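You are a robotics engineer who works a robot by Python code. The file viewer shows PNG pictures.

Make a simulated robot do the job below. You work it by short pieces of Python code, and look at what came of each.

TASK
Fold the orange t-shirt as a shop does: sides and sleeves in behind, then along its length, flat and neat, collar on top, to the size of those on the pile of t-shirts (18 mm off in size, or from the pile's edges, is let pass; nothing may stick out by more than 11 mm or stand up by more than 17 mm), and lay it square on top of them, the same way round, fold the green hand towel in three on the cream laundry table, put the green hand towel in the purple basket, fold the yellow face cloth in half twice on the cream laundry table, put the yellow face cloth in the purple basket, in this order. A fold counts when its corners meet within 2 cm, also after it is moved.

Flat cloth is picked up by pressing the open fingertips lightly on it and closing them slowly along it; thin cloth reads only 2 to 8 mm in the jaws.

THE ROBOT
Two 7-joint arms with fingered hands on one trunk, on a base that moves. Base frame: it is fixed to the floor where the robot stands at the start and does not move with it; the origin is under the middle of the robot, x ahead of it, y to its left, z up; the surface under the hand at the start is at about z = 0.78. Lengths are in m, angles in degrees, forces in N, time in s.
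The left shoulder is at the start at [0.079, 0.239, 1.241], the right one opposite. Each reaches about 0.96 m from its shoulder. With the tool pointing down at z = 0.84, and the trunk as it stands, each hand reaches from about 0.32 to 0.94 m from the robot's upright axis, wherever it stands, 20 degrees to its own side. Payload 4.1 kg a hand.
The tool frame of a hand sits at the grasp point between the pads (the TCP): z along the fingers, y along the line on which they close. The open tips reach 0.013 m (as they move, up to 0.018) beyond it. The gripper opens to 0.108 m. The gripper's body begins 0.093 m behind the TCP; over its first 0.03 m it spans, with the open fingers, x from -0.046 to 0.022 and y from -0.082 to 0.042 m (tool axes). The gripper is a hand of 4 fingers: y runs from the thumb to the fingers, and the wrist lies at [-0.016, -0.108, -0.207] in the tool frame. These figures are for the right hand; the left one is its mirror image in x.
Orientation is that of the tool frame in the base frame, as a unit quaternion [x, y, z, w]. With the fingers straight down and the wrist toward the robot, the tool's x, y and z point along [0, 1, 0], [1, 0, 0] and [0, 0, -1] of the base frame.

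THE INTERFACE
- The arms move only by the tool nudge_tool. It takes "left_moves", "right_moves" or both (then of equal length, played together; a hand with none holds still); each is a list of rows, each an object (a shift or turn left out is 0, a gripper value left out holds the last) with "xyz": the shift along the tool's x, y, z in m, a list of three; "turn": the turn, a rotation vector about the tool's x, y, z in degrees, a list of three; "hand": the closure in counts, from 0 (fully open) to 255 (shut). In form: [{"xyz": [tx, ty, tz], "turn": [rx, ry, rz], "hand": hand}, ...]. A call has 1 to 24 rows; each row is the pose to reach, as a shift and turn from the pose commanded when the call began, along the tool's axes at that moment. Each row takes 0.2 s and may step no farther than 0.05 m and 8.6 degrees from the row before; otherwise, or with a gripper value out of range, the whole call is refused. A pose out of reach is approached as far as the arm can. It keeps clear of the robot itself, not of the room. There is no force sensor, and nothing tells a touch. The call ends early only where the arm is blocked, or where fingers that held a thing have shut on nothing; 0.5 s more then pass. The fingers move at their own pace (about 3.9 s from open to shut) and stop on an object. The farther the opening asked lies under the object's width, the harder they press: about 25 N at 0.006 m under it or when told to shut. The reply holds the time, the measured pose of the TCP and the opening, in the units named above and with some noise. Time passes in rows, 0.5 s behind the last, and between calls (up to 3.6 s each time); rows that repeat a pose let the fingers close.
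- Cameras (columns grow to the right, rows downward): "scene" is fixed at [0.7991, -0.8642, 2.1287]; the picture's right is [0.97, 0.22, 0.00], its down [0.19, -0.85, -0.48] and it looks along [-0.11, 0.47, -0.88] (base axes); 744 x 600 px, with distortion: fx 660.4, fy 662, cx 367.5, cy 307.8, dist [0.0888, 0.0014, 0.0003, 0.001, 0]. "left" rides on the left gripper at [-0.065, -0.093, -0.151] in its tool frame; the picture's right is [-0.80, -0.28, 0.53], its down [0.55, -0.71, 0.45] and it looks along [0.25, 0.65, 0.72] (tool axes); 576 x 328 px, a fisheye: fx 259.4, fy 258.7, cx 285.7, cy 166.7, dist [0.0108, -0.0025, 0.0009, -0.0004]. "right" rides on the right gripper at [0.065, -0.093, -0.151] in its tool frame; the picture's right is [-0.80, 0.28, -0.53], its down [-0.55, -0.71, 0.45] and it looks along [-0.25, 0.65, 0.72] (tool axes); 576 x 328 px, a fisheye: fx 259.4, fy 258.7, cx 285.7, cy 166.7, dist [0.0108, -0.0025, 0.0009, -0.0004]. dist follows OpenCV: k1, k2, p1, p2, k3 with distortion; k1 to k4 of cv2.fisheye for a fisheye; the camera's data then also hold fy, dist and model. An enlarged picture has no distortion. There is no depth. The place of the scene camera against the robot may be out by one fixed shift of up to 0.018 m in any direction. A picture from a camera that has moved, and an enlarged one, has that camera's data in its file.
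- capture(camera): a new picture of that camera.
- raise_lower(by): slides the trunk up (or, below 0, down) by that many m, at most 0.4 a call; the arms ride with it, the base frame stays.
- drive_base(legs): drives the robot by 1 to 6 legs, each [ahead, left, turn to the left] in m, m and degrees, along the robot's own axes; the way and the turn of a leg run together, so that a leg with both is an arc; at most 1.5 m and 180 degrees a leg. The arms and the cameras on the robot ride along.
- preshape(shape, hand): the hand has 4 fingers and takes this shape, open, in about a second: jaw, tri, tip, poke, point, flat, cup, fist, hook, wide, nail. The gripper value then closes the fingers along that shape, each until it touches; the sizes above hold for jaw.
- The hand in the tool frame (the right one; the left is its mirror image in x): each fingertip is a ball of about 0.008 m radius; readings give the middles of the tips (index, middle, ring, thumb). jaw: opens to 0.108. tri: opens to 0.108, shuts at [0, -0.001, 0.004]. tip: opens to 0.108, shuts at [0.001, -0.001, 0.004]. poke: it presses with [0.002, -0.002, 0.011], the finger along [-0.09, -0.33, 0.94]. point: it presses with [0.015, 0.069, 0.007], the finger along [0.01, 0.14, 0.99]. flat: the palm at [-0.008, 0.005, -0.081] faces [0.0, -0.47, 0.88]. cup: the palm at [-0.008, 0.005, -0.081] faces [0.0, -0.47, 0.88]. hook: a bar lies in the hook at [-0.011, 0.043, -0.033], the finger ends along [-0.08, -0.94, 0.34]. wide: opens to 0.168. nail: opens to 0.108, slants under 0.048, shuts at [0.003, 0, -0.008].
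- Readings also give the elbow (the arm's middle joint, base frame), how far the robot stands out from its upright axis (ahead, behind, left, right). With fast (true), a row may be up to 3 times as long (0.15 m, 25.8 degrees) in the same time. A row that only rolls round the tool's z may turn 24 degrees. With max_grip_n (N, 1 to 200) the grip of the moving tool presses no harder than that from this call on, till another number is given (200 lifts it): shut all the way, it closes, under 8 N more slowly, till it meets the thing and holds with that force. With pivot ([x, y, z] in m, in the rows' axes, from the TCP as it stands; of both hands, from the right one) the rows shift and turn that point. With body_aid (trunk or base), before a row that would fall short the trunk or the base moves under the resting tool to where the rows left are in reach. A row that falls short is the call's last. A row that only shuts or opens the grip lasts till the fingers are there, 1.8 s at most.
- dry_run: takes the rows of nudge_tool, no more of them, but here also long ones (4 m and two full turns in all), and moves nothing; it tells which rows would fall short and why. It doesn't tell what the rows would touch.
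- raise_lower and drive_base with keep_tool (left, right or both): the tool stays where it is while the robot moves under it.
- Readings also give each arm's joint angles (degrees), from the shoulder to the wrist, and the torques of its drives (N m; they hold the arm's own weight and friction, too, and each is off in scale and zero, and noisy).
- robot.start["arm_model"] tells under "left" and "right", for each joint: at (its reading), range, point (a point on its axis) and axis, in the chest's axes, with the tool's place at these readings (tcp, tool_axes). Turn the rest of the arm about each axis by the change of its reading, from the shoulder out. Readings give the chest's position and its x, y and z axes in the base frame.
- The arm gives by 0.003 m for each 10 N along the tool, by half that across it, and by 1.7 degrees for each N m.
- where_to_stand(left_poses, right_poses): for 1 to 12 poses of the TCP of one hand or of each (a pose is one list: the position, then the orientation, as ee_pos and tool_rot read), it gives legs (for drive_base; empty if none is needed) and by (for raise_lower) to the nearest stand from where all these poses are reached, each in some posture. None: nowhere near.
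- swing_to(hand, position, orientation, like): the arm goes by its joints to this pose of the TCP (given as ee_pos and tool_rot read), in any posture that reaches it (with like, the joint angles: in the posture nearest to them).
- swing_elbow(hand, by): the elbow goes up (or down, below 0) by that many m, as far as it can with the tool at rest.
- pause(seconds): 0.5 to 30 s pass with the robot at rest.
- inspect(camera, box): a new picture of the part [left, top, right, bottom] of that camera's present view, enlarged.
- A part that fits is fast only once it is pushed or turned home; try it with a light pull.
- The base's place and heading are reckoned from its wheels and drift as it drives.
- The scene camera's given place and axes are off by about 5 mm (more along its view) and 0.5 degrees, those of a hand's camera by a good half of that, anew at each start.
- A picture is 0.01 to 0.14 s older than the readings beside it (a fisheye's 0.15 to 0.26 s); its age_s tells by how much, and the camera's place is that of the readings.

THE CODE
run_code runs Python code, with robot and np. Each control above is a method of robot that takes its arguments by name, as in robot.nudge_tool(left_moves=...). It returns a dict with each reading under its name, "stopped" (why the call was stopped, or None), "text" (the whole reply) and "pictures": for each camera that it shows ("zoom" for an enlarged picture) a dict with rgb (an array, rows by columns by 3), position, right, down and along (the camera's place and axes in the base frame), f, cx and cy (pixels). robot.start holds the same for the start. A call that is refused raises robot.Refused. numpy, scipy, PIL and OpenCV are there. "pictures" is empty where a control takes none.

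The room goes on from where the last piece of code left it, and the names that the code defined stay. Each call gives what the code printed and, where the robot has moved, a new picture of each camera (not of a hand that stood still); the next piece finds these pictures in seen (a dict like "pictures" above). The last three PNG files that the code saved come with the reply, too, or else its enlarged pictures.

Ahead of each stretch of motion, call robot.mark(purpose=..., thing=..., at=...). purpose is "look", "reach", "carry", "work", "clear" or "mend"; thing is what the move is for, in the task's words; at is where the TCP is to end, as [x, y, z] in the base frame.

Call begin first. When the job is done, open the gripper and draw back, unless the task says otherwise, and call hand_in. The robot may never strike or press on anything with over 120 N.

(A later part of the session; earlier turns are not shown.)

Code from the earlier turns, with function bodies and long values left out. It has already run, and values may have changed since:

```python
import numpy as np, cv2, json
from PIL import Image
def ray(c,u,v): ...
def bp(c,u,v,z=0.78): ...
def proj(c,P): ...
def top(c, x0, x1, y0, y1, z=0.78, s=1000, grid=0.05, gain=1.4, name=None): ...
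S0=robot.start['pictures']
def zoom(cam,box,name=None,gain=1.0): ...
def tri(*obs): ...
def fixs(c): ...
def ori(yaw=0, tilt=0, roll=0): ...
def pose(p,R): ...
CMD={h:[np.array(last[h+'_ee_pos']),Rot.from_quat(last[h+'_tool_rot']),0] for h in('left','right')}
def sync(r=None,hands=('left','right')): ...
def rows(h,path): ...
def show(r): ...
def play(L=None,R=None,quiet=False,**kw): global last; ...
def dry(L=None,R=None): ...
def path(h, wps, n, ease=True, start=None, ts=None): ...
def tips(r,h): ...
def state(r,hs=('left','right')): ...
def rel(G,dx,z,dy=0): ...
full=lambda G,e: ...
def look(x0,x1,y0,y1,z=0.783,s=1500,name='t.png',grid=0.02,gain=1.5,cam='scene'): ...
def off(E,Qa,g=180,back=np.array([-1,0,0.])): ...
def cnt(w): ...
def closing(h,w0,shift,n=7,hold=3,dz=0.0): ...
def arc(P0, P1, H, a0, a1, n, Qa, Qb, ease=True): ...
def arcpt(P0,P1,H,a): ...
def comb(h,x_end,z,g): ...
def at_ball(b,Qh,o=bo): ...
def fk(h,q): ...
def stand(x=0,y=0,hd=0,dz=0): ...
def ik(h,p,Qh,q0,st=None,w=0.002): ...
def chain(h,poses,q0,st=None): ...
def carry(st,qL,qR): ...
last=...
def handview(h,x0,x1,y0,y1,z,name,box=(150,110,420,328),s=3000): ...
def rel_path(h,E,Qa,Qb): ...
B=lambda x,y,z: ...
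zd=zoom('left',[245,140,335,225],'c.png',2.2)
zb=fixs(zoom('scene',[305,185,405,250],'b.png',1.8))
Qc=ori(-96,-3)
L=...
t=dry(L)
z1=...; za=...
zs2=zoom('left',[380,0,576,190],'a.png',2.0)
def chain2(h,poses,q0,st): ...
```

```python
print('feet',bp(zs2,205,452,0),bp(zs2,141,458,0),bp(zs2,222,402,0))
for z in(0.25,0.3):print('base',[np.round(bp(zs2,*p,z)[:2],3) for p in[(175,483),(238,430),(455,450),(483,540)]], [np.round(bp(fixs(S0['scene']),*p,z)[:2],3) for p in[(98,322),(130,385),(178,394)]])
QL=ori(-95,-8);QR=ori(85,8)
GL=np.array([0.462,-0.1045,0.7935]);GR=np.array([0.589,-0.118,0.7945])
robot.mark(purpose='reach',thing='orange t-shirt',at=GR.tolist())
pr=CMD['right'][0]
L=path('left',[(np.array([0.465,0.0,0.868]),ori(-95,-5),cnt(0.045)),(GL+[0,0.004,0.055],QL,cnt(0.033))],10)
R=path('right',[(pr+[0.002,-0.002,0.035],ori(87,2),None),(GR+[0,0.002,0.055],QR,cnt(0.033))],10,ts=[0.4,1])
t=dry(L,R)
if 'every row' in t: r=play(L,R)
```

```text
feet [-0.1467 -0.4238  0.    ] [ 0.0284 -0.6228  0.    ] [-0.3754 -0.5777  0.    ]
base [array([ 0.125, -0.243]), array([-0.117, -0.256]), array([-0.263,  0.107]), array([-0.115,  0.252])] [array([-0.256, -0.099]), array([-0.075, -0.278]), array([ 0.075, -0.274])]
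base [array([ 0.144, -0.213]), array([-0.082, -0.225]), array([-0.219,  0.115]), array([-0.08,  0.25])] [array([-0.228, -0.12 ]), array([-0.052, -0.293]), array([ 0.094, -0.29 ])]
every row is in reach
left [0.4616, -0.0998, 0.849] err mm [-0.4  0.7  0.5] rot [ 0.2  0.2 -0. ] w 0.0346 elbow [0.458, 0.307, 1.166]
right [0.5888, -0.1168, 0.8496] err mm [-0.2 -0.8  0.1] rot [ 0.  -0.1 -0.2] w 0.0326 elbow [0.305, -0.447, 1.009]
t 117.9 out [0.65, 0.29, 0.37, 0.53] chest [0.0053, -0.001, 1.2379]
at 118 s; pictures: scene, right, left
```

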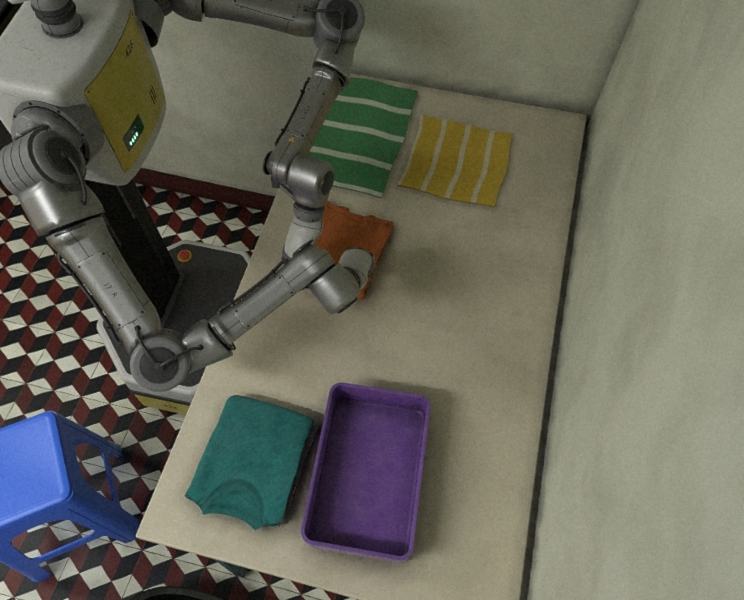

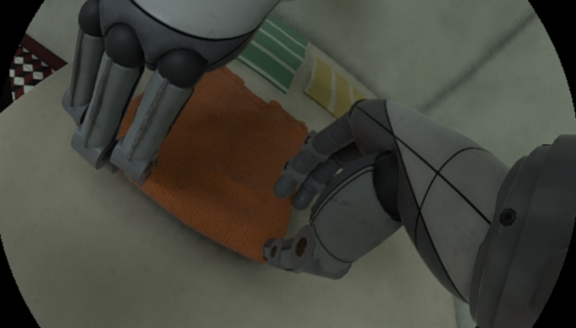

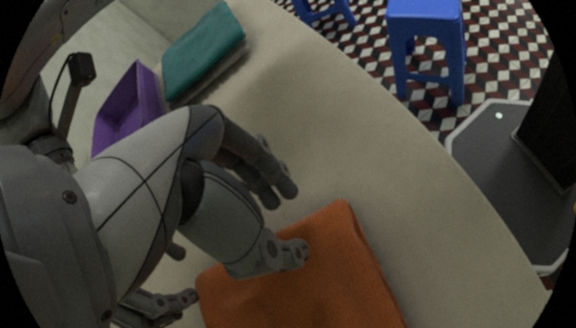

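```python
pre={'l':zoom('left',[80,0,400,328]),'r':zoom('right',[100,0,420,328])}
robot.mark(purpose='reach',thing='orange t-shirt',at=CMD['right'][0].tolist())
r=robot.drive_base(legs=[[0.035,-0.080,-21]],keep_tool='both');last=r;print(r['text']);show(r)
post={'l':zoom('left',[80,0,400,328]),'r':zoom('right',[100,0,420,328])}
ims=[top(c,0.36,0.70,-0.20,0.22,z=0.79,s=1500,grid=0.02,gain=2) for c in(pre['r'],post['r'])]
W=Image.new('RGB',(ims[0].width*2,ims[0].height));W.paste(ims[0],(0,0));W.paste(ims[1],(ims[0].width,0));W.save('a.png')
```

```text
clock: 121.5
left_ee_pos: [0.4614, -0.095, 0.8493]
left_tool_rot: [0.997, -0.042, 0.001, -0.07]
left_grip_width: 0.0346
left_shape: jaw
left_fingertips: [[-0.0096, 0.0243, 0.0038], [0.0093, 0.0255, 0.0046], [0.0277, 0.0253, 0.0013], [0.0011, -0.0239, 0.0035]]
left_joint angles: [56.8, 65.8, -91.9, 138.0, 44.2, -44.0, 22.1]
left_joint torques: [16.76, 8.96, 6.79, 2.94, -0.83, 0.66, -0.01]
left_elbow: [0.507, 0.304, 1.182]
right_ee_pos: [0.5896, -0.111, 0.8498]
right_tool_rot: [0.042, 0.997, 0.07, 0.005]
right_grip_width: 0.0326
right_shape: jaw
right_fingertips: [[0.0079, 0.0236, 0.0036], [-0.0095, 0.0236, 0.0039], [-0.0284, 0.0245, 0.0002], [-0.0025, -0.0245, 0.0027]]
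right_joint angles: [51.0, 9.6, -52.1, 85.8, 75.1, -67.8, -39.9]
right_joint torques: [26.09, 0.29, 10.28, 5.65, 0.12, 0.63, -0.01]
right_elbow: [0.305, -0.439, 1.013]
trunk travel left (down, up): [-0.746, 0.194]
robot x, y, heading: [0.0179, -0.0861, -20.8]
stands out: [0.65, 0.29, 0.62, 0.31]
chest position: [0.0247, -0.0849, 1.2388]
chest axes: [[0.9362, -0.3515, -0.0037], [0.3515, 0.9362, -0.002], [0.0042, 0.0006, 1.0]]
left [0.4614, -0.095, 0.8493] err mm [-0.6  5.5  0.8] rot [0.  0.2 0.2] w 0.0346 elbow [0.507, 0.304, 1.182]
right [0.5896, -0.111, 0.8498] err mm [0.6 5.  0.3] rot [ 0.  -0.2  0.2] w 0.0326 elbow [0.305, -0.439, 1.013]
t 121.5 out [0.65, 0.29, 0.62, 0.31] chest [0.0247, -0.0849, 1.2388]
at 122 s; pictures: scene, right, left, a.png
```

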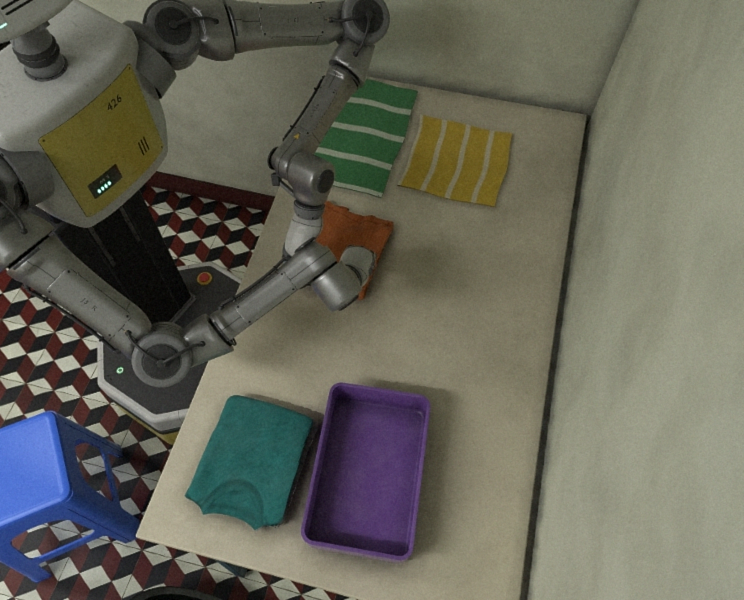

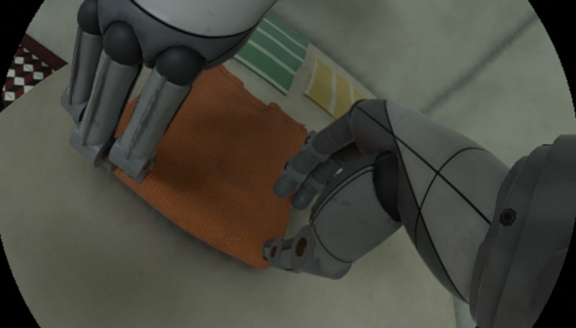

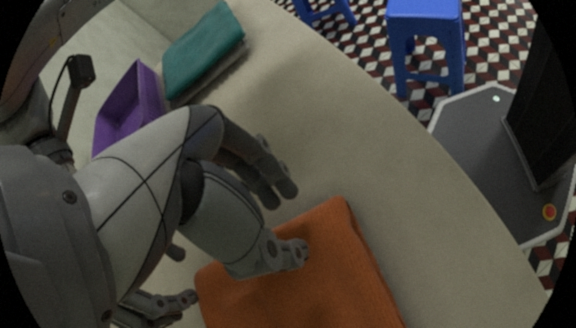

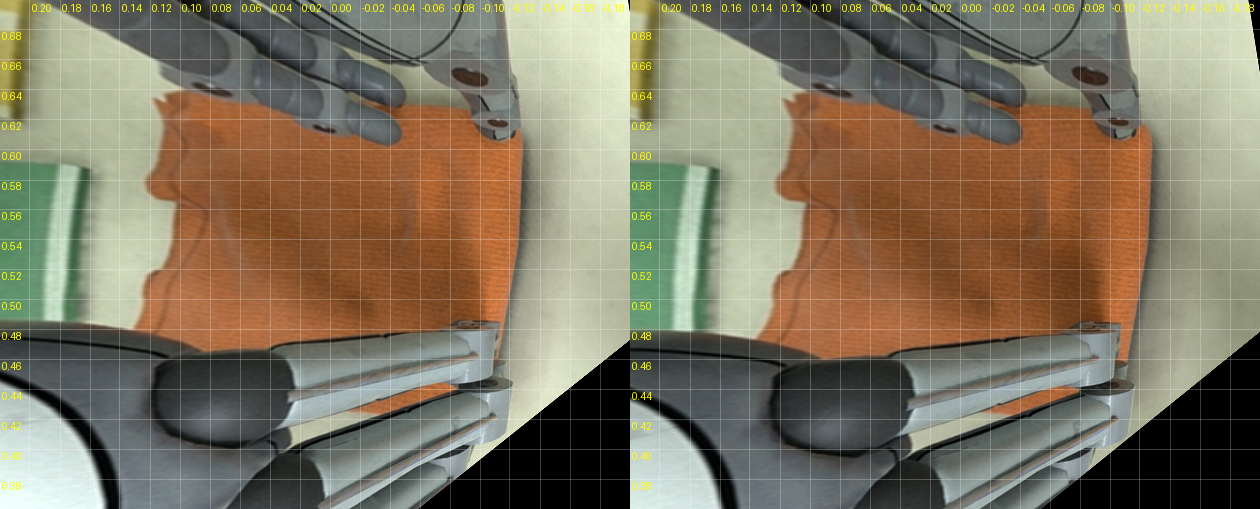

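```python
sync(r)
handview('left',0.40,0.60,-0.18,-0.02,0.792,'a.png',box=(180,150,420,328))
PLend=np.array([0.428,-0.445,0.838]);PRend=np.array([0.555,-0.452,0.838])
wl=[(GL+[-0.004,-0.05,0.13],ori(-95,0),None),(np.array([0.44,-0.33,1.08]),ori(-94,10),None),(np.array([0.418,-0.70,1.085]),ori(-93,22),None),(np.array([0.418,-0.70,1.04]),ori(-93,25),None),(np.array([0.423,-0.58,0.935]),ori(-93,38),None),(PLend,ori(-93,45),None)]
wr=[(GR+[-0.004,-0.05,0.13],ori(85,0),None),(np.array([0.567,-0.34,1.08]),ori(86,-8),None),(np.array([0.545,-0.707,1.085]),ori(87,-18),None),(np.array([0.545,-0.707,1.04]),ori(87,-20),None),(np.array([0.55,-0.587,0.935]),ori(87,-35),None),(PRend,ori(87,-45),None)]
dry([(GL,QL,None)]+wl,[(GR,QR,None)]+wr);
```

```text
every row is in reach
at 122 s; pictures: scene, a.png
```

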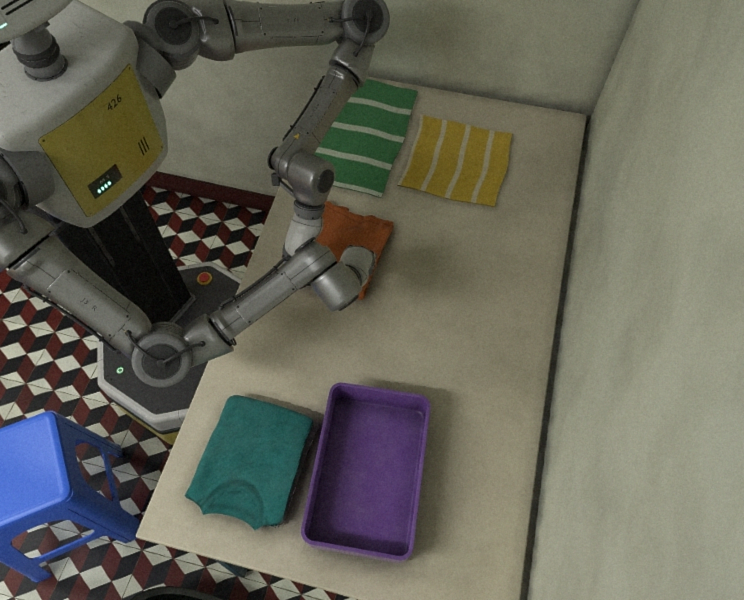

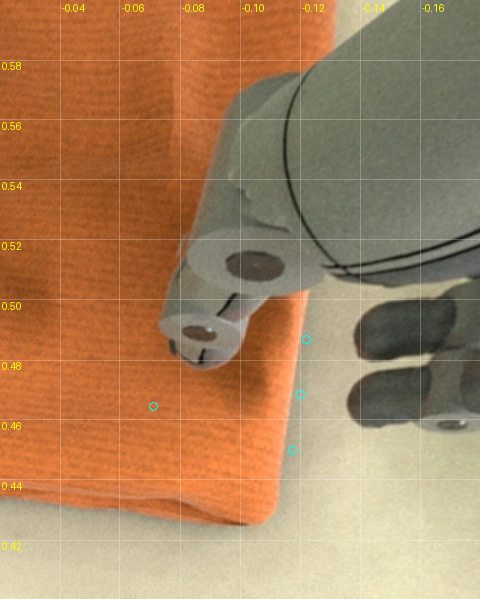

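```python
GL=np.array([0.459,-0.104,0.794]);GR=np.array([0.588,-0.118,0.795])
robot.mark(purpose='reach',thing='orange t-shirt',at=GR.tolist())
r=play(path('left',[(GL+[0,0,0.03],QL,None),(GL,QL,None)],8),path('right',[(GR+[0,0,0.03],QR,None),(GR,QR,None)],8));state(r)
zoom('left',[200,130,380,310],'a.png',2.0);zoom('right',[130,110,350,328],'b.png',2.0);
```

```text
left [0.4587, -0.1054, 0.796] err mm [-0.3 -1.4  2. ] rot [0.  0.1 0.1] w 0.0349 elbow [0.503, 0.291, 1.137]
right [0.5875, -0.1179, 0.7972] err mm [-0.5  0.1  2.2] rot [ 0.1 -0.1  0.1] w 0.0339 elbow [0.293, -0.431, 0.996]
t 123.6 out [0.65, 0.29, 0.6, 0.31] chest [0.0237, -0.0856, 1.239]
  left z 0.796 dz 2.0 w 0.0349 tipz [0.7814 0.7808 0.7831 0.7879] loc [ 0.023   0.0034  0.0246  0.0038  0.0253  0.0013 -0.0239  0.0035] tq [14.58, 9.84, 4.97, 2.77, -0.44, 0.38]
  right z 0.7972 dz 2.2 w 0.0339 tipz [0.789  0.7887 0.7925 0.7831] loc [ 0.0236  0.0036  0.0236  0.0039  0.0245  0.0002 -0.0245  0.0027] tq [23.55, -0.93, 7.56, 4.35, 0.05, 0.08]
at 124 s; pictures: scene, right, left, a.png, b.png
```

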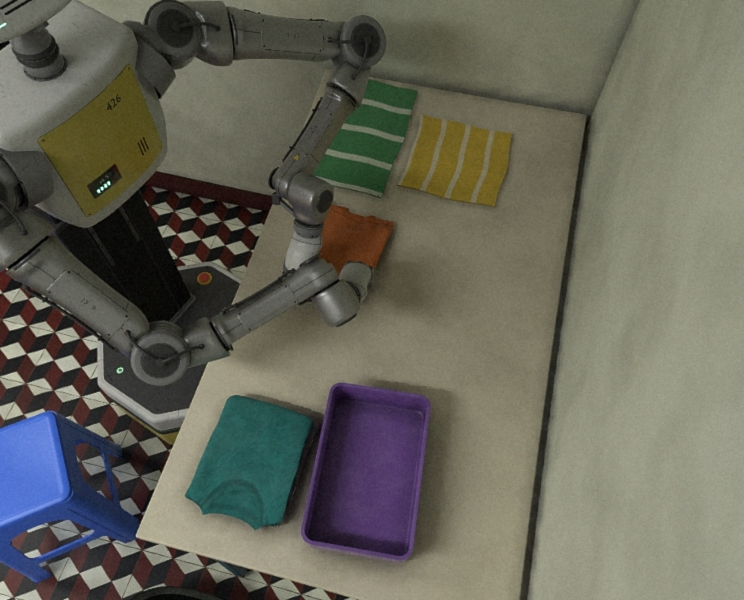

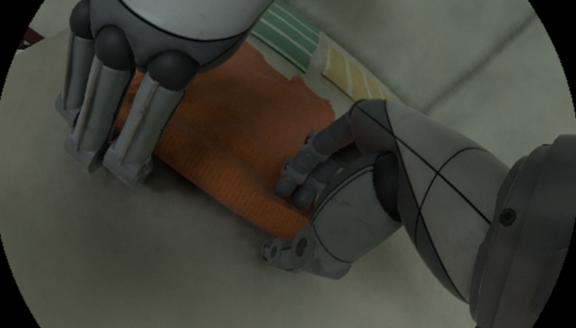

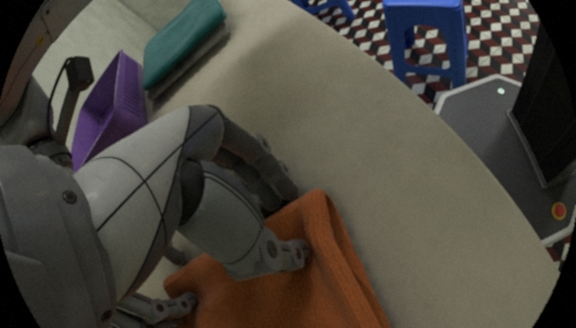

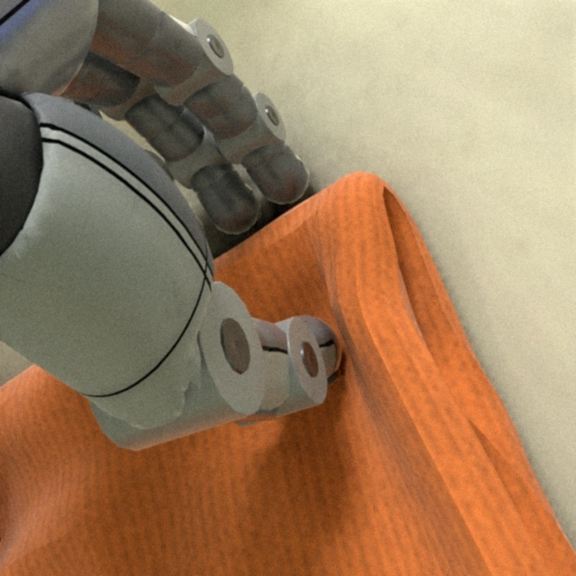

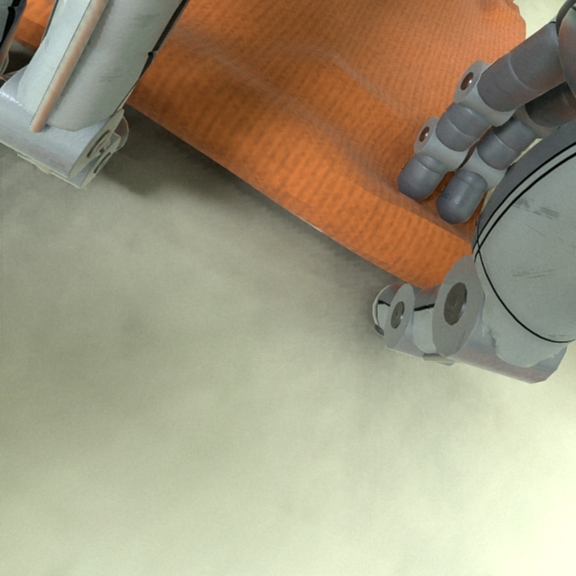

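```python
robot.mark(purpose='carry',thing='orange t-shirt',at=PRend.tolist())
r=play([(GL+[0,0,0.0005],QL,255)]*4,[(GR+[0,0,0.0005],QR,255)]*4,max_grip_n=14);state(r)
zoom('left',[200,130,380,310],'a.png',2.0);zoom('right',[130,110,350,328],'b.png',2.0);
```

```text
left [0.4587, -0.1053, 0.7965] err mm [-0.3 -1.3  2. ] rot [0.2 0.1 0.1] w 0.0 elbow [0.503, 0.29, 1.138]
right [0.5874, -0.1169, 0.7987] err mm [-0.6  1.1  3.2] rot [ 0.3 -0.1  0. ] w 0.0067 elbow [0.294, -0.431, 0.996]
t 126.8 out [0.65, 0.29, 0.6, 0.31] chest [0.0232, -0.0854, 1.2389]
  left z 0.7965 dz 2.0 w 0.0 tipz [0.7843 0.7831 0.7882 0.7879] loc [ 0.0015  0.004   0.0017  0.0052  0.0006  0.0002 -0.0181  0.0032] tq [13.92, 9.28, 4.49, 2.83, -0.42, 0.21]
  right z 0.7987 dz 3.2 w 0.0067 tipz [0.7886 0.7886 0.7915 0.787 ] loc [ 0.0111  0.0037  0.0129  0.004   0.006   0.0001 -0.0093  0.0024] tq [22.88, 1.76, 6.77, 3.2, -0.52, -0.34]
at 127 s; pictures: scene, right, left, a.png, b.png
```

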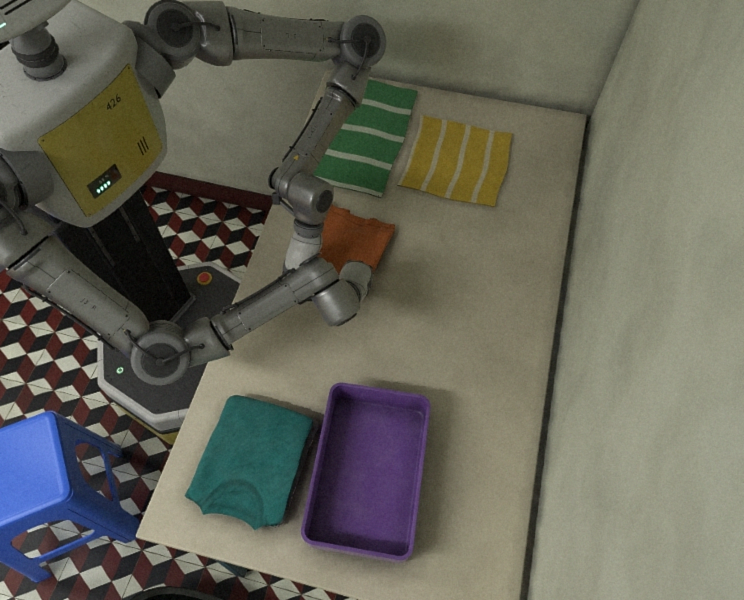

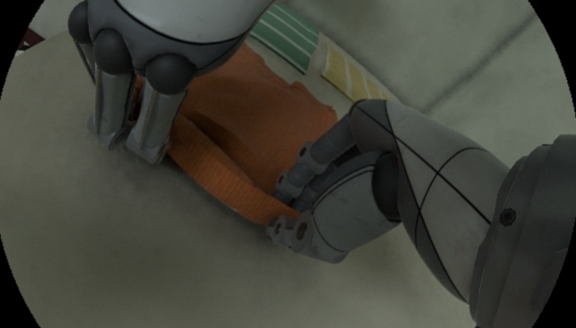

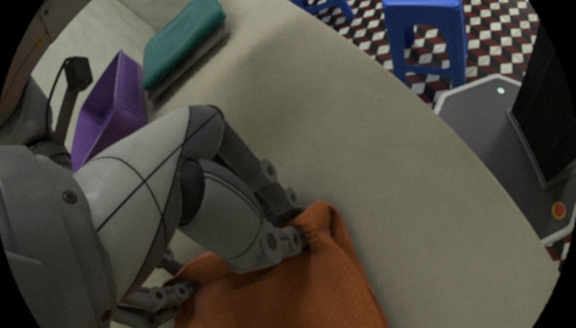

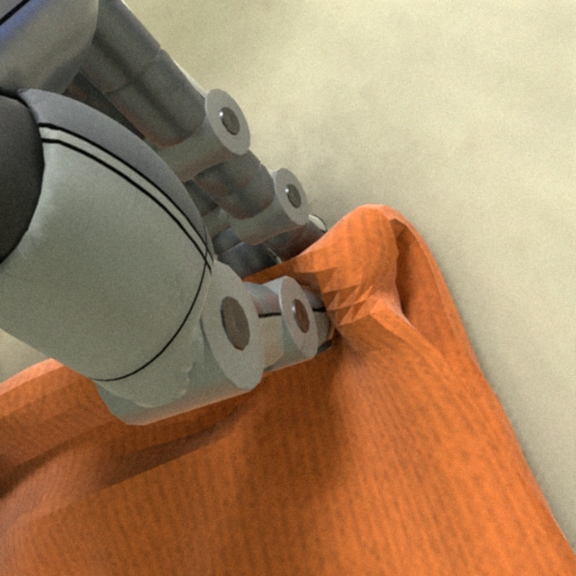

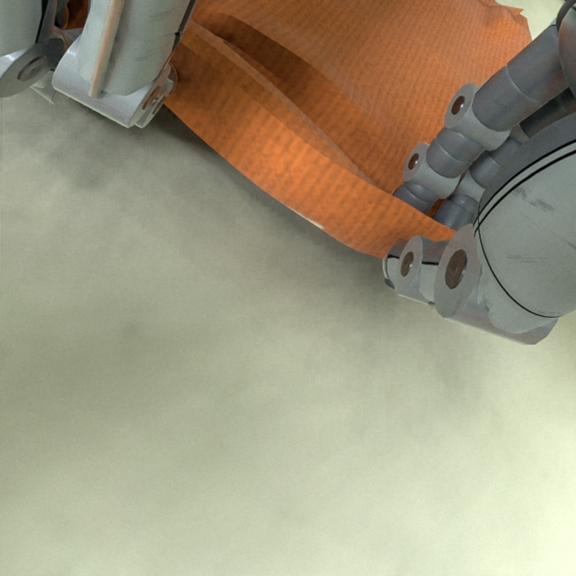

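```python
L=path('left',[(GL+[0,0.0,0.05],ori(-95,-5),None)],5);R=path('right',[(GR+[0,0.0,0.05],ori(85,5),None)],5)
r=play(L,R);print(r['left_fingertips'],r['right_fingertips'])
zoom('left',[200,130,420,328],'a.png',2.0);zoom('right',[100,80,350,328],'b.png',2.0);
```

```text
left [0.4574, -0.1058, 0.8444] err mm [-1.6 -1.8  0.4] rot [ 0.  -0.1 -0.1] w 0.0 elbow [0.502, 0.307, 1.167]
right [0.5876, -0.1194, 0.845] err mm [-0.4 -1.4 -0. ] rot [0.2 0.3 0.1] w 0.0058 elbow [0.307, -0.441, 1.016]
t 132.6 out [0.65, 0.29, 0.61, 0.31] chest [0.0248, -0.0856, 1.2388]
[[-0.0083, 0.0015, 0.004], [0.0091, 0.0017, 0.0052], [0.0281, 0.0006, 0.0002], [-0.0007, -0.0174, 0.0025]] [[0.0081, 0.0111, 0.0037], [-0.01, 0.0119, 0.004], [-0.028, 0.006, 0.0001], [0.0008, -0.0088, 0.0019]]
at 133 s; pictures: scene, right, left, a.png, b.png
```

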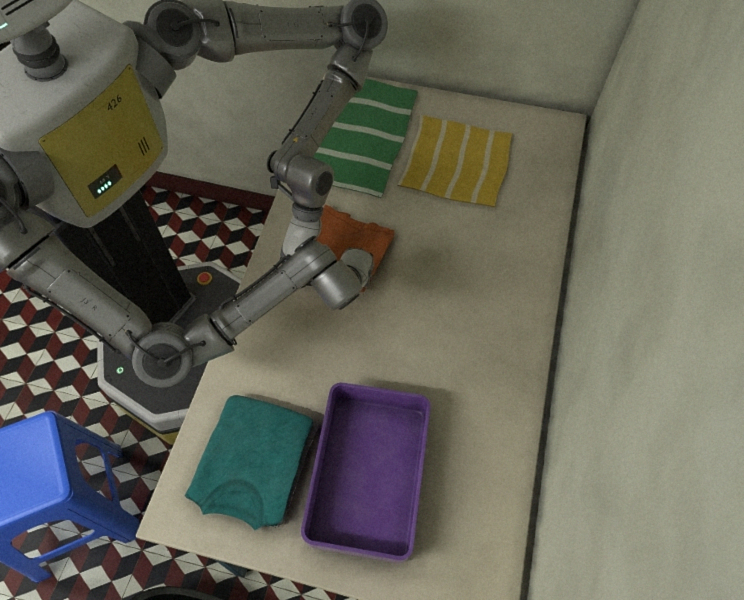

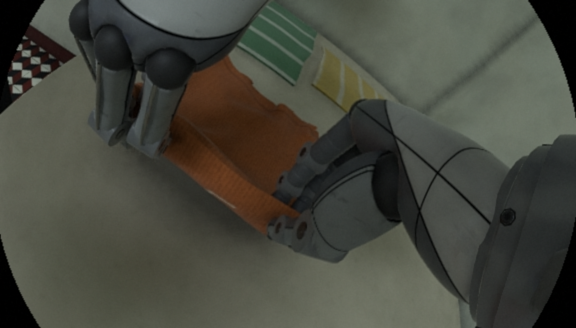

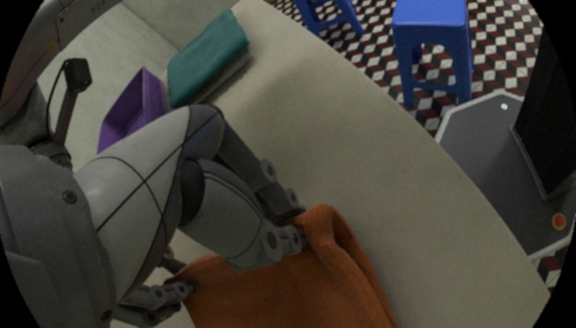

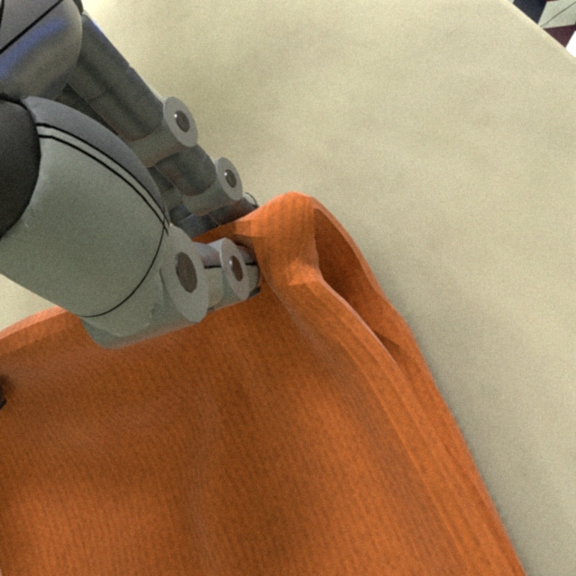

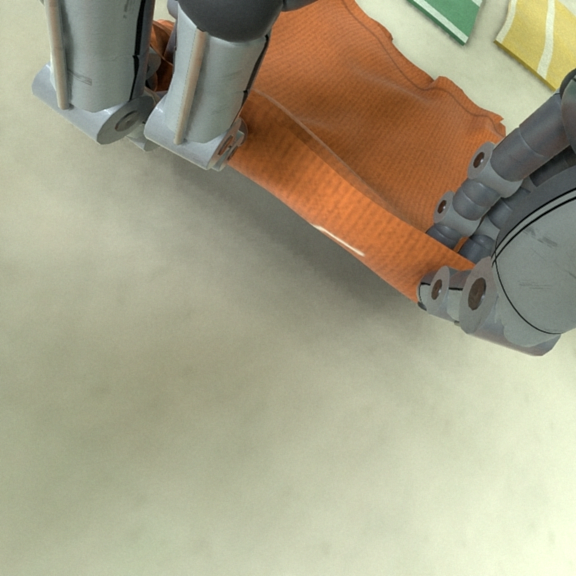

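```python
wl=[(np.array([0.452,-0.115,0.96]),ori(-95,0),None),(np.array([0.435,-0.22,1.085]),ori(-94,8),None),(np.array([0.427,-0.42,1.115]),ori(-93,15),None),(np.array([0.4175,-0.70,1.085]),ori(-93,22),None)]
wr=[(np.array([0.581,-0.127,0.96]),ori(85,0),None),(np.array([0.565,-0.226,1.085]),ori(86,-6),None),(np.array([0.557,-0.422,1.115]),ori(87,-12),None),(np.array([0.5475,-0.70,1.085]),ori(87,-18),None)]
ts=[0.2,0.42,0.66,1]
L=path('left',wl,34,ts=ts);R=path('right',wr,34,ts=ts)
t=dry(L,R)
if 'every row' in t:
    r=play(L[:24],R[:24],quiet=True) if 0 else None
    L=path('left',wl,24,ts=ts);R=path('right',wr,24,ts=ts)
    r=play(L,R);print(r['left_fingertips'],r['right_fingertips'])
    zoom('scene',[130,400,400,600],'a.png',1.7);zoom('left',[200,130,460,328],'b.png',2.0);zoom('right',[60,60,350,328],'c.png',2.0)
```

```text
every row is in reach
left [0.4171, -0.6877, 1.0882] err mm [-0.4 12.3  3.2] rot [ 0.6  0.1 -0.1] w 0.0 elbow [0.438, -0.18, 1.344]
right [0.547, -0.7017, 1.0849] err mm [-0.5 -1.7 -0.1] rot [ 0.   0.1 -0. ] w 0.0058 elbow [0.23, -0.66, 1.244]
t 138.8 out [0.79, 0.29, 0.32, 0.54] chest [0.0244, -0.0904, 1.2376]
[[-0.0083, 0.0015, 0.004], [0.0091, 0.0017, 0.0052], [0.0281, 0.0006, 0.0002], [0.0008, -0.0158, 0.0034]] [[0.008, 0.0098, 0.0052], [-0.01, 0.0119, 0.004], [-0.028, 0.006, 0.0001], [0.0008, -0.0088, 0.0019]]
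at 139 s; pictures: scene, right, left, a.png, b.png, c.png
```

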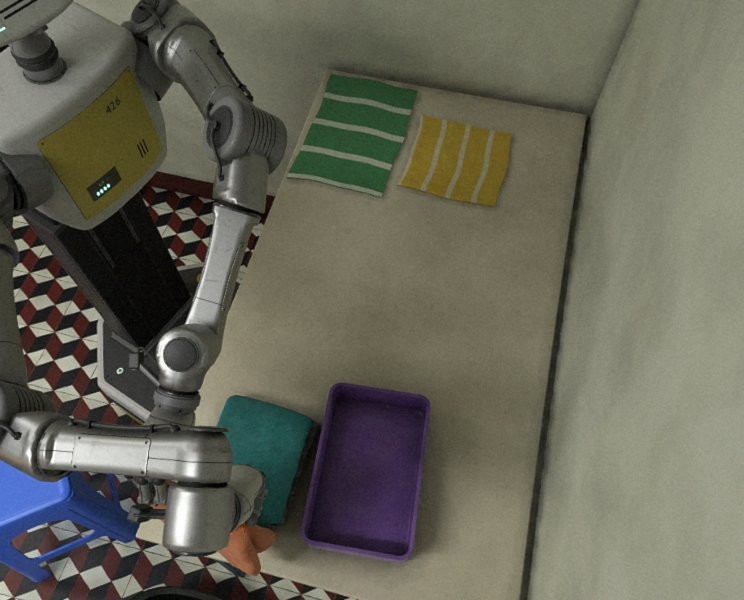

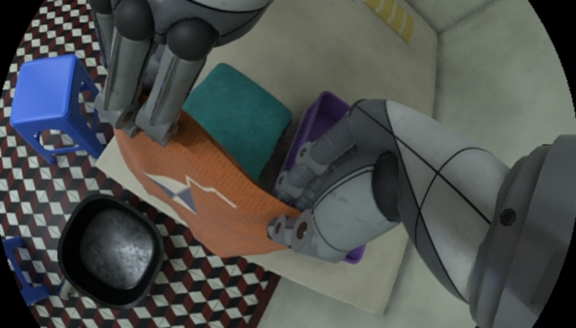

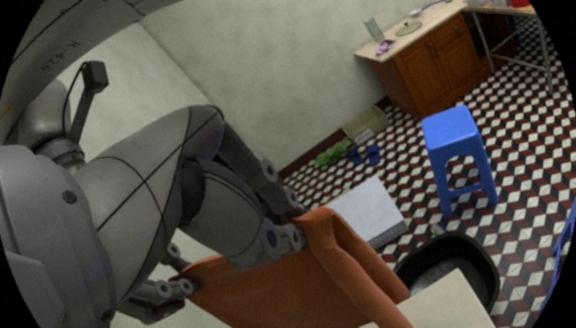

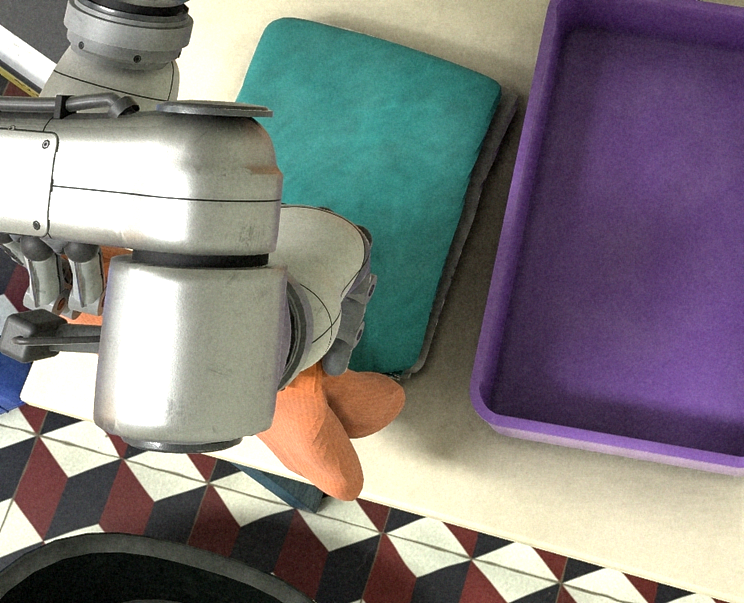

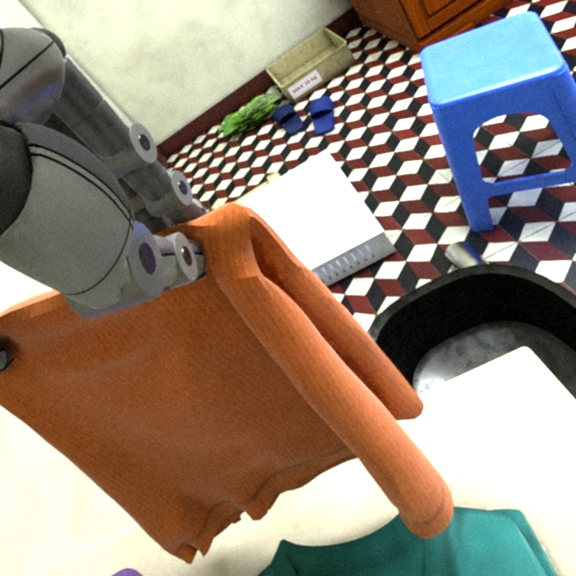

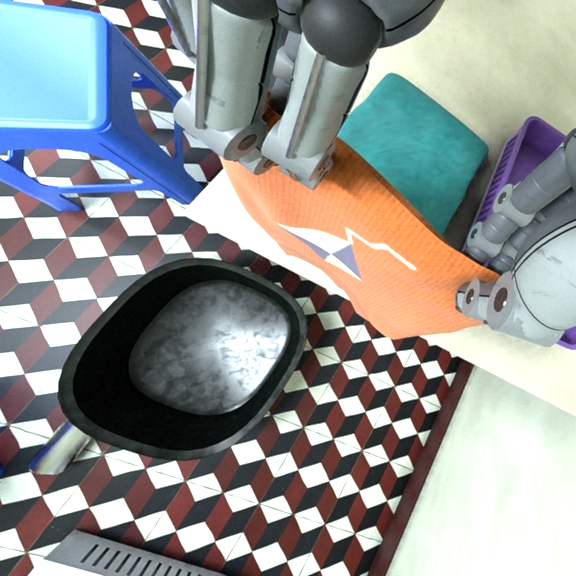

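```python
print(last['text'])
za=fixs(zoom('scene',[200,490,310,590],'a.png',1.7));zb=zoom('left',[200,130,460,328],'b.png',2.0);zc=zoom('right',[100,100,320,290],'c.png',1.6)
```

```text
clock: 138.8
left_ee_pos: [0.4171, -0.6877, 1.0882]
left_tool_rot: [0.982, -0.026, -0.006, 0.186]
left_grip_width: 0.0
left_shape: jaw
left_fingertips: [[-0.0083, 0.0015, 0.004], [0.0091, 0.0017, 0.0052], [0.0281, 0.0006, 0.0002], [0.0008, -0.0158, 0.0034]]
left_joint angles: [112.0, 0.1, -109.1, 67.9, 44.3, -3.1, 81.7]
left_joint torques: [24.06, 13.3, 6.6, -7.03, 0.03, 0.43, 0.03]
left_elbow: [0.438, -0.18, 1.344]
left hand out of reach, approached as far as the arm can: row 24 (row 24: the arm would meet the robot's body; short by 0.015 m and 0.0 degrees)
right_ee_pos: [0.547, -0.7017, 1.0849]
right_tool_rot: [0.026, 0.987, -0.156, -0.005]
right_grip_width: 0.0058
right_shape: jaw
right_fingertips: [[0.008, 0.0098, 0.0052], [-0.01, 0.0119, 0.004], [-0.028, 0.006, 0.0001], [0.0008, -0.0088, 0.0019]]
right_joint angles: [72.1, 54.9, -44.4, 66.9, 97.9, -105.1, -78.6]
right_joint torques: [31.51, 12.06, 11.02, 1.83, -0.05, -0.16, 0.0]
right_elbow: [0.23, -0.66, 1.244]
left joints allow a turn about the tool's z of: [0.0, -40.0]
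right joints allow a turn about the tool's z of: [80.0, -100.0]
trunk travel left (down, up): [-0.746, 0.194]
robot x, y, heading: [0.0179, -0.0861, -20.8]
stands out: [0.79, 0.29, 0.32, 0.54]
chest position: [0.0244, -0.0904, 1.2376]
chest axes: [[0.9362, -0.3515, -0.0051], [0.3515, 0.9362, 0.0023], [0.0039, -0.0039, 1.0]]
at 141 s; pictures: a.png, b.png, c.png
```

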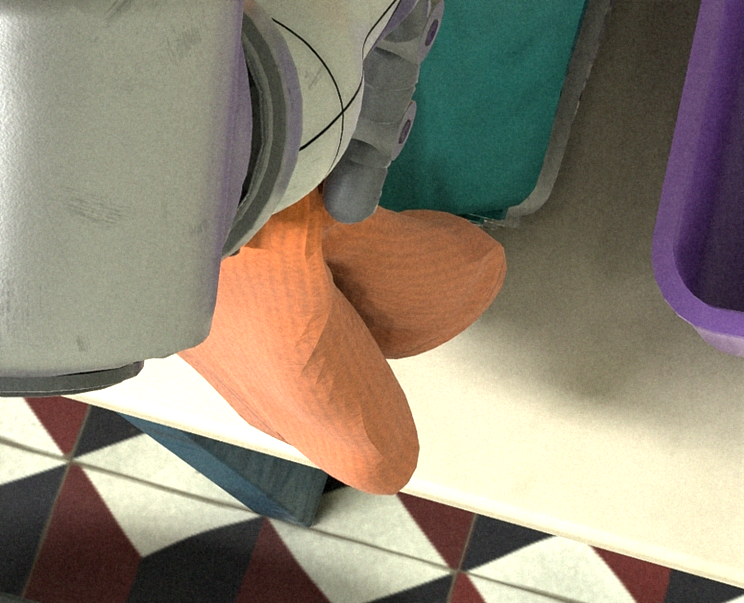

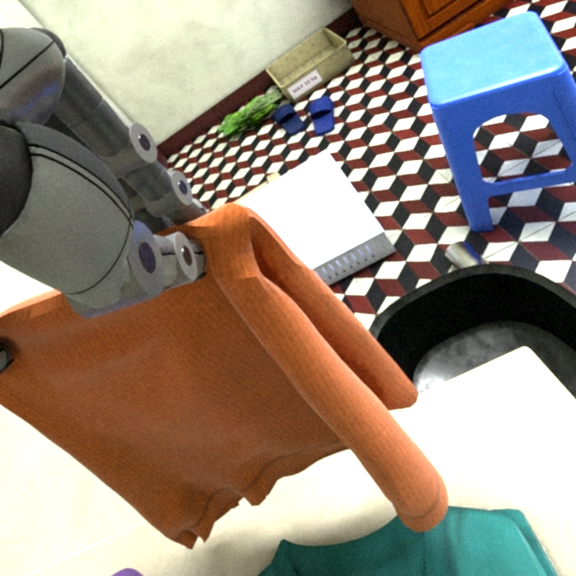

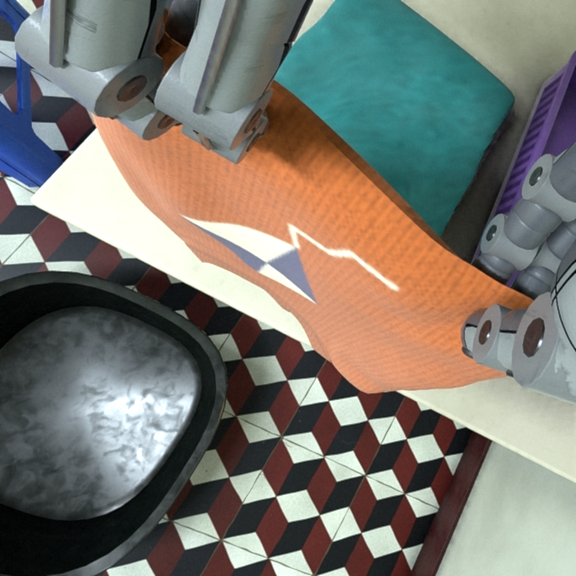

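```python
print('far hem',tri((za,503,255),(zb,190,548)))
print('far shoulder',tri((za,390,492),(zc,368,392)))
for z in(0.85,0.87):print(z,'near hem',bp(zb,420,530,z),'near sh',bp(zb,412,405,z),'hem mid',bp(zb,300,472,z),'far sh',bp(za,390,492,z))
t=robot.dry_run(left_moves=[{'xyz':[0,0,0]}]);print(t['text'])
```

```text
far hem (array([ 0.5802, -0.6773,  0.8511]), array([0.0014, 0.0014]))
far shoulder (array([ 0.5688, -0.749 ,  0.8619]), array([0.0022, 0.0022]))
0.85 near hem [ 0.4248 -0.6385  0.85  ] near sh [ 0.3922 -0.6948  0.85  ] hem mid [ 0.4831 -0.6886  0.85  ] far sh [ 0.5661 -0.7501  0.85  ]
0.87 near hem [ 0.421  -0.6329  0.87  ] near sh [ 0.3902 -0.6859  0.87  ] hem mid [ 0.4759 -0.6801  0.87  ] far sh [ 0.5697 -0.7519  0.87  ]
every row is in reach
left fingertips at the last pose, as now bent (base frame): [[0.409, -0.69, 1.085], [0.425, -0.692, 1.085], [0.445, -0.69, 1.089], [0.417, -0.674, 1.079]]
at 141 s; pictures: scene
```

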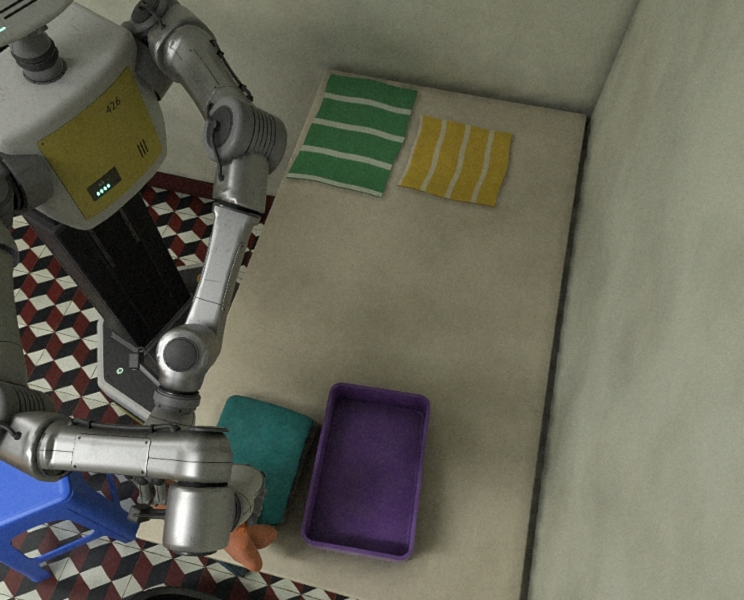

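```python
sync(last,['left'])
yz=[(-0.712,1.072),(-0.708,1.047),(-0.65,1.033),(-0.57,0.975),(-0.505,0.90),(-0.472,0.862)]
tl=[35,37,38,40,43,45];tr=[-14,-16,-22,-32,-40,-43]
xc=lambda y:0.4925+(y+0.44)*np.tan(np.radians(2.3))
wl=[(np.array([xc(y)-0.065,y,z]),ori(-93,a),None) for (y,z),a in zip(yz,tl)]
wr=[(np.array([xc(y)+0.065,y-0.001,z-0.002]),ori(87,a),None) for (y,z),a in zip(yz,tr)]
ts=[0.14,0.24,0.42,0.65,0.87,1]
L=path('left',wl,24,ts=ts);R=path('right',wr,24,ts=ts)
t=dry(L,R)
```

```text
every row is in reach
at 141 s; pictures: scene
```

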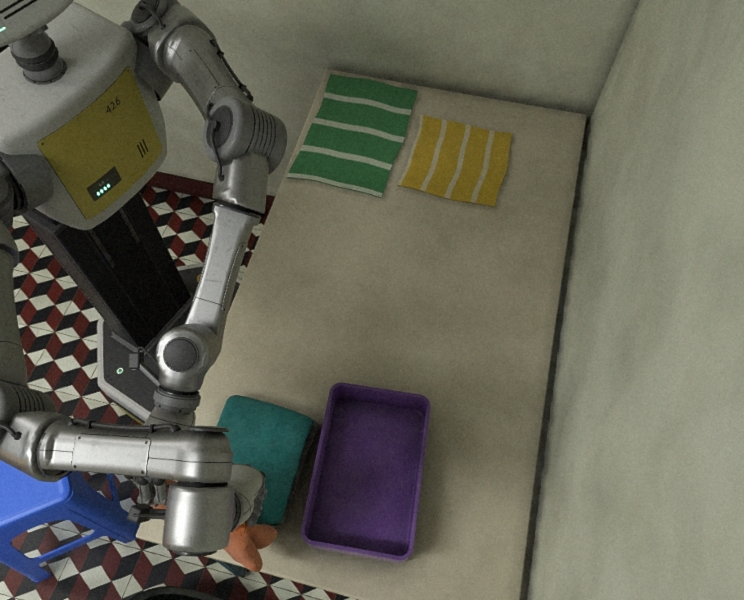

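```python
r=play(L[:13],R[:13]);print(r['left_joint angles'],r['right_joint angles']);print([l for l in r['text'].split('\n') if 'reach' in l])
zoom('left',[200,130,460,328],'b.png',2.0);zoom('scene',[150,430,350,600],'a.png',1.7);
```

```text
left [0.4211, -0.6029, 1.0043] err mm [0.2 0.6 0.1] rot [-0.  -0.  -0.2] w 0.0 elbow [0.5, -0.052, 1.092]
right [0.551, -0.6054, 1.0023] err mm [ 0.1 -0.9  0.1] rot [ 0.3 -0.1 -0.1] w 0.0058 elbow [0.226, -0.657, 1.192]
t 145.3 out [0.75, 0.29, 0.3, 0.55] chest [0.0244, -0.0896, 1.2381]
[67.0, 9.7, -79.7, 85.2, 1.3, -17.1, 67.5] [64.6, 52.2, -49.9, 89.3, 88.3, -96.1, -60.3]
[]
at 145 s; pictures: scene, right, left, b.png, a.png
```

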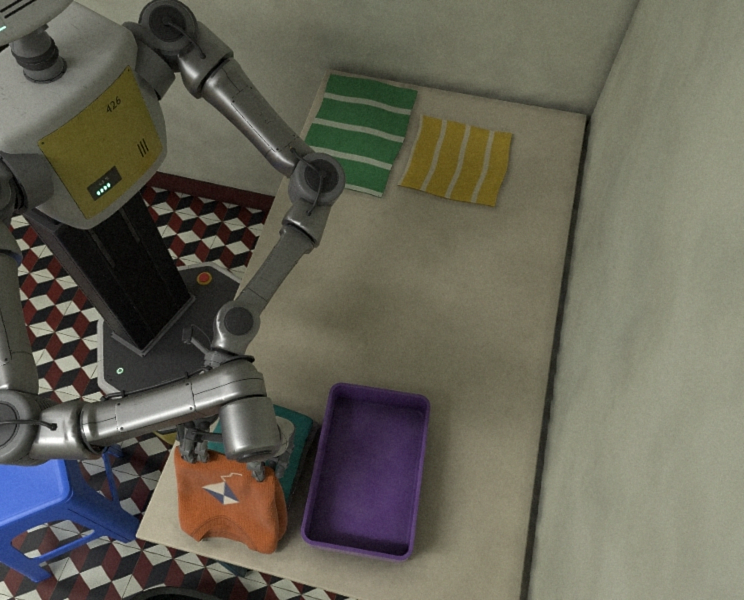

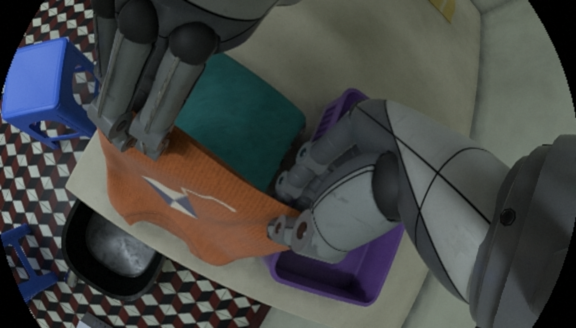

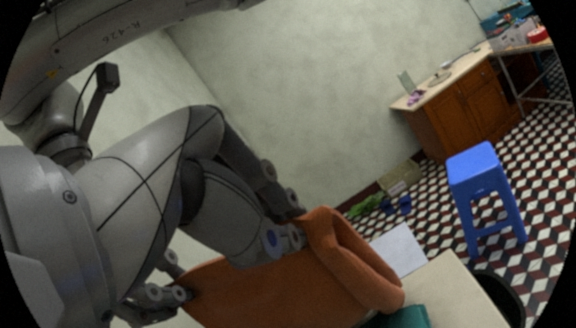

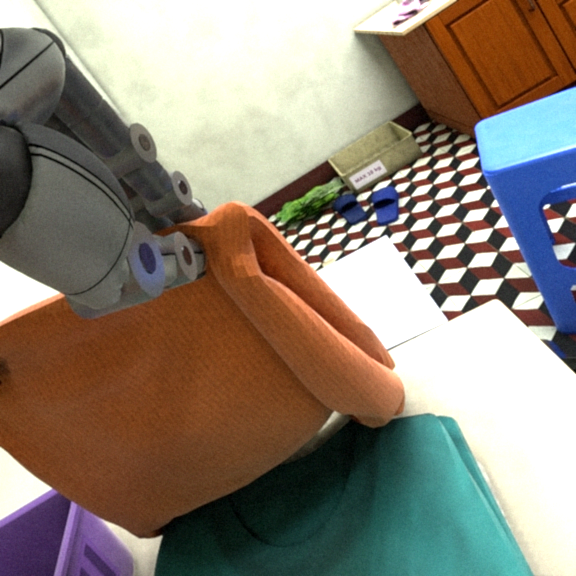

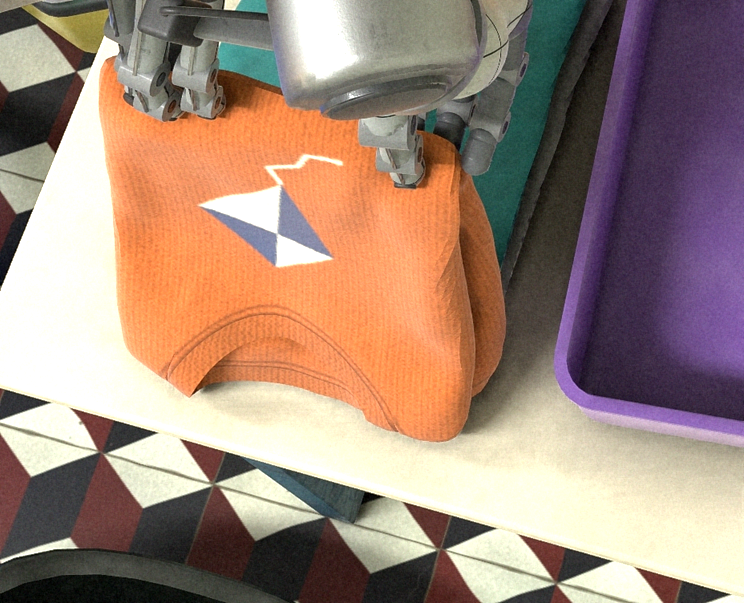

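```python
yz=[(-0.55,0.99),(-0.497,0.92),(-0.468,0.865)]
tl=[40,43,45];tr=[-33,-40,-43]
wl=[(np.array([xc(y)-0.065,y,z]),ori(-93,a),None) for (y,z),a in zip(yz,tl)]
wr=[(np.array([xc(y)+0.065,y-0.001,z-0.002]),ori(87,a),None) for (y,z),a in zip(yz,tr)]
L=path('left',wl,15);R=path('right',wr,15)
t=dry(L,R)
if 'every row' in t:
    r=play(L,R)
    zoom('left',[200,130,460,328],'b.png',2.0);zoom('right',[60,60,350,328],'c.png',1.7);za=fixs(zoom('scene',[165,390,345,560],'a.png',1.6))
```

```text
every row is in reach
left [0.427, -0.4691, 0.8651] err mm [ 0.6 -1.1  0.1] rot [-0.  -0.2  0.1] w 0.0 elbow [0.423, 0.09, 0.945]
right [0.5562, -0.4709, 0.8626] err mm [-0.2 -1.9 -0.4] rot [ 0.  -0.1 -0. ] w 0.001 elbow [0.278, -0.586, 1.109]
t 149.5 out [0.68, 0.29, 0.37, 0.45] chest [0.0243, -0.0881, 1.2381]
at 150 s; pictures: scene, right, left, b.png, c.png, a.png
```

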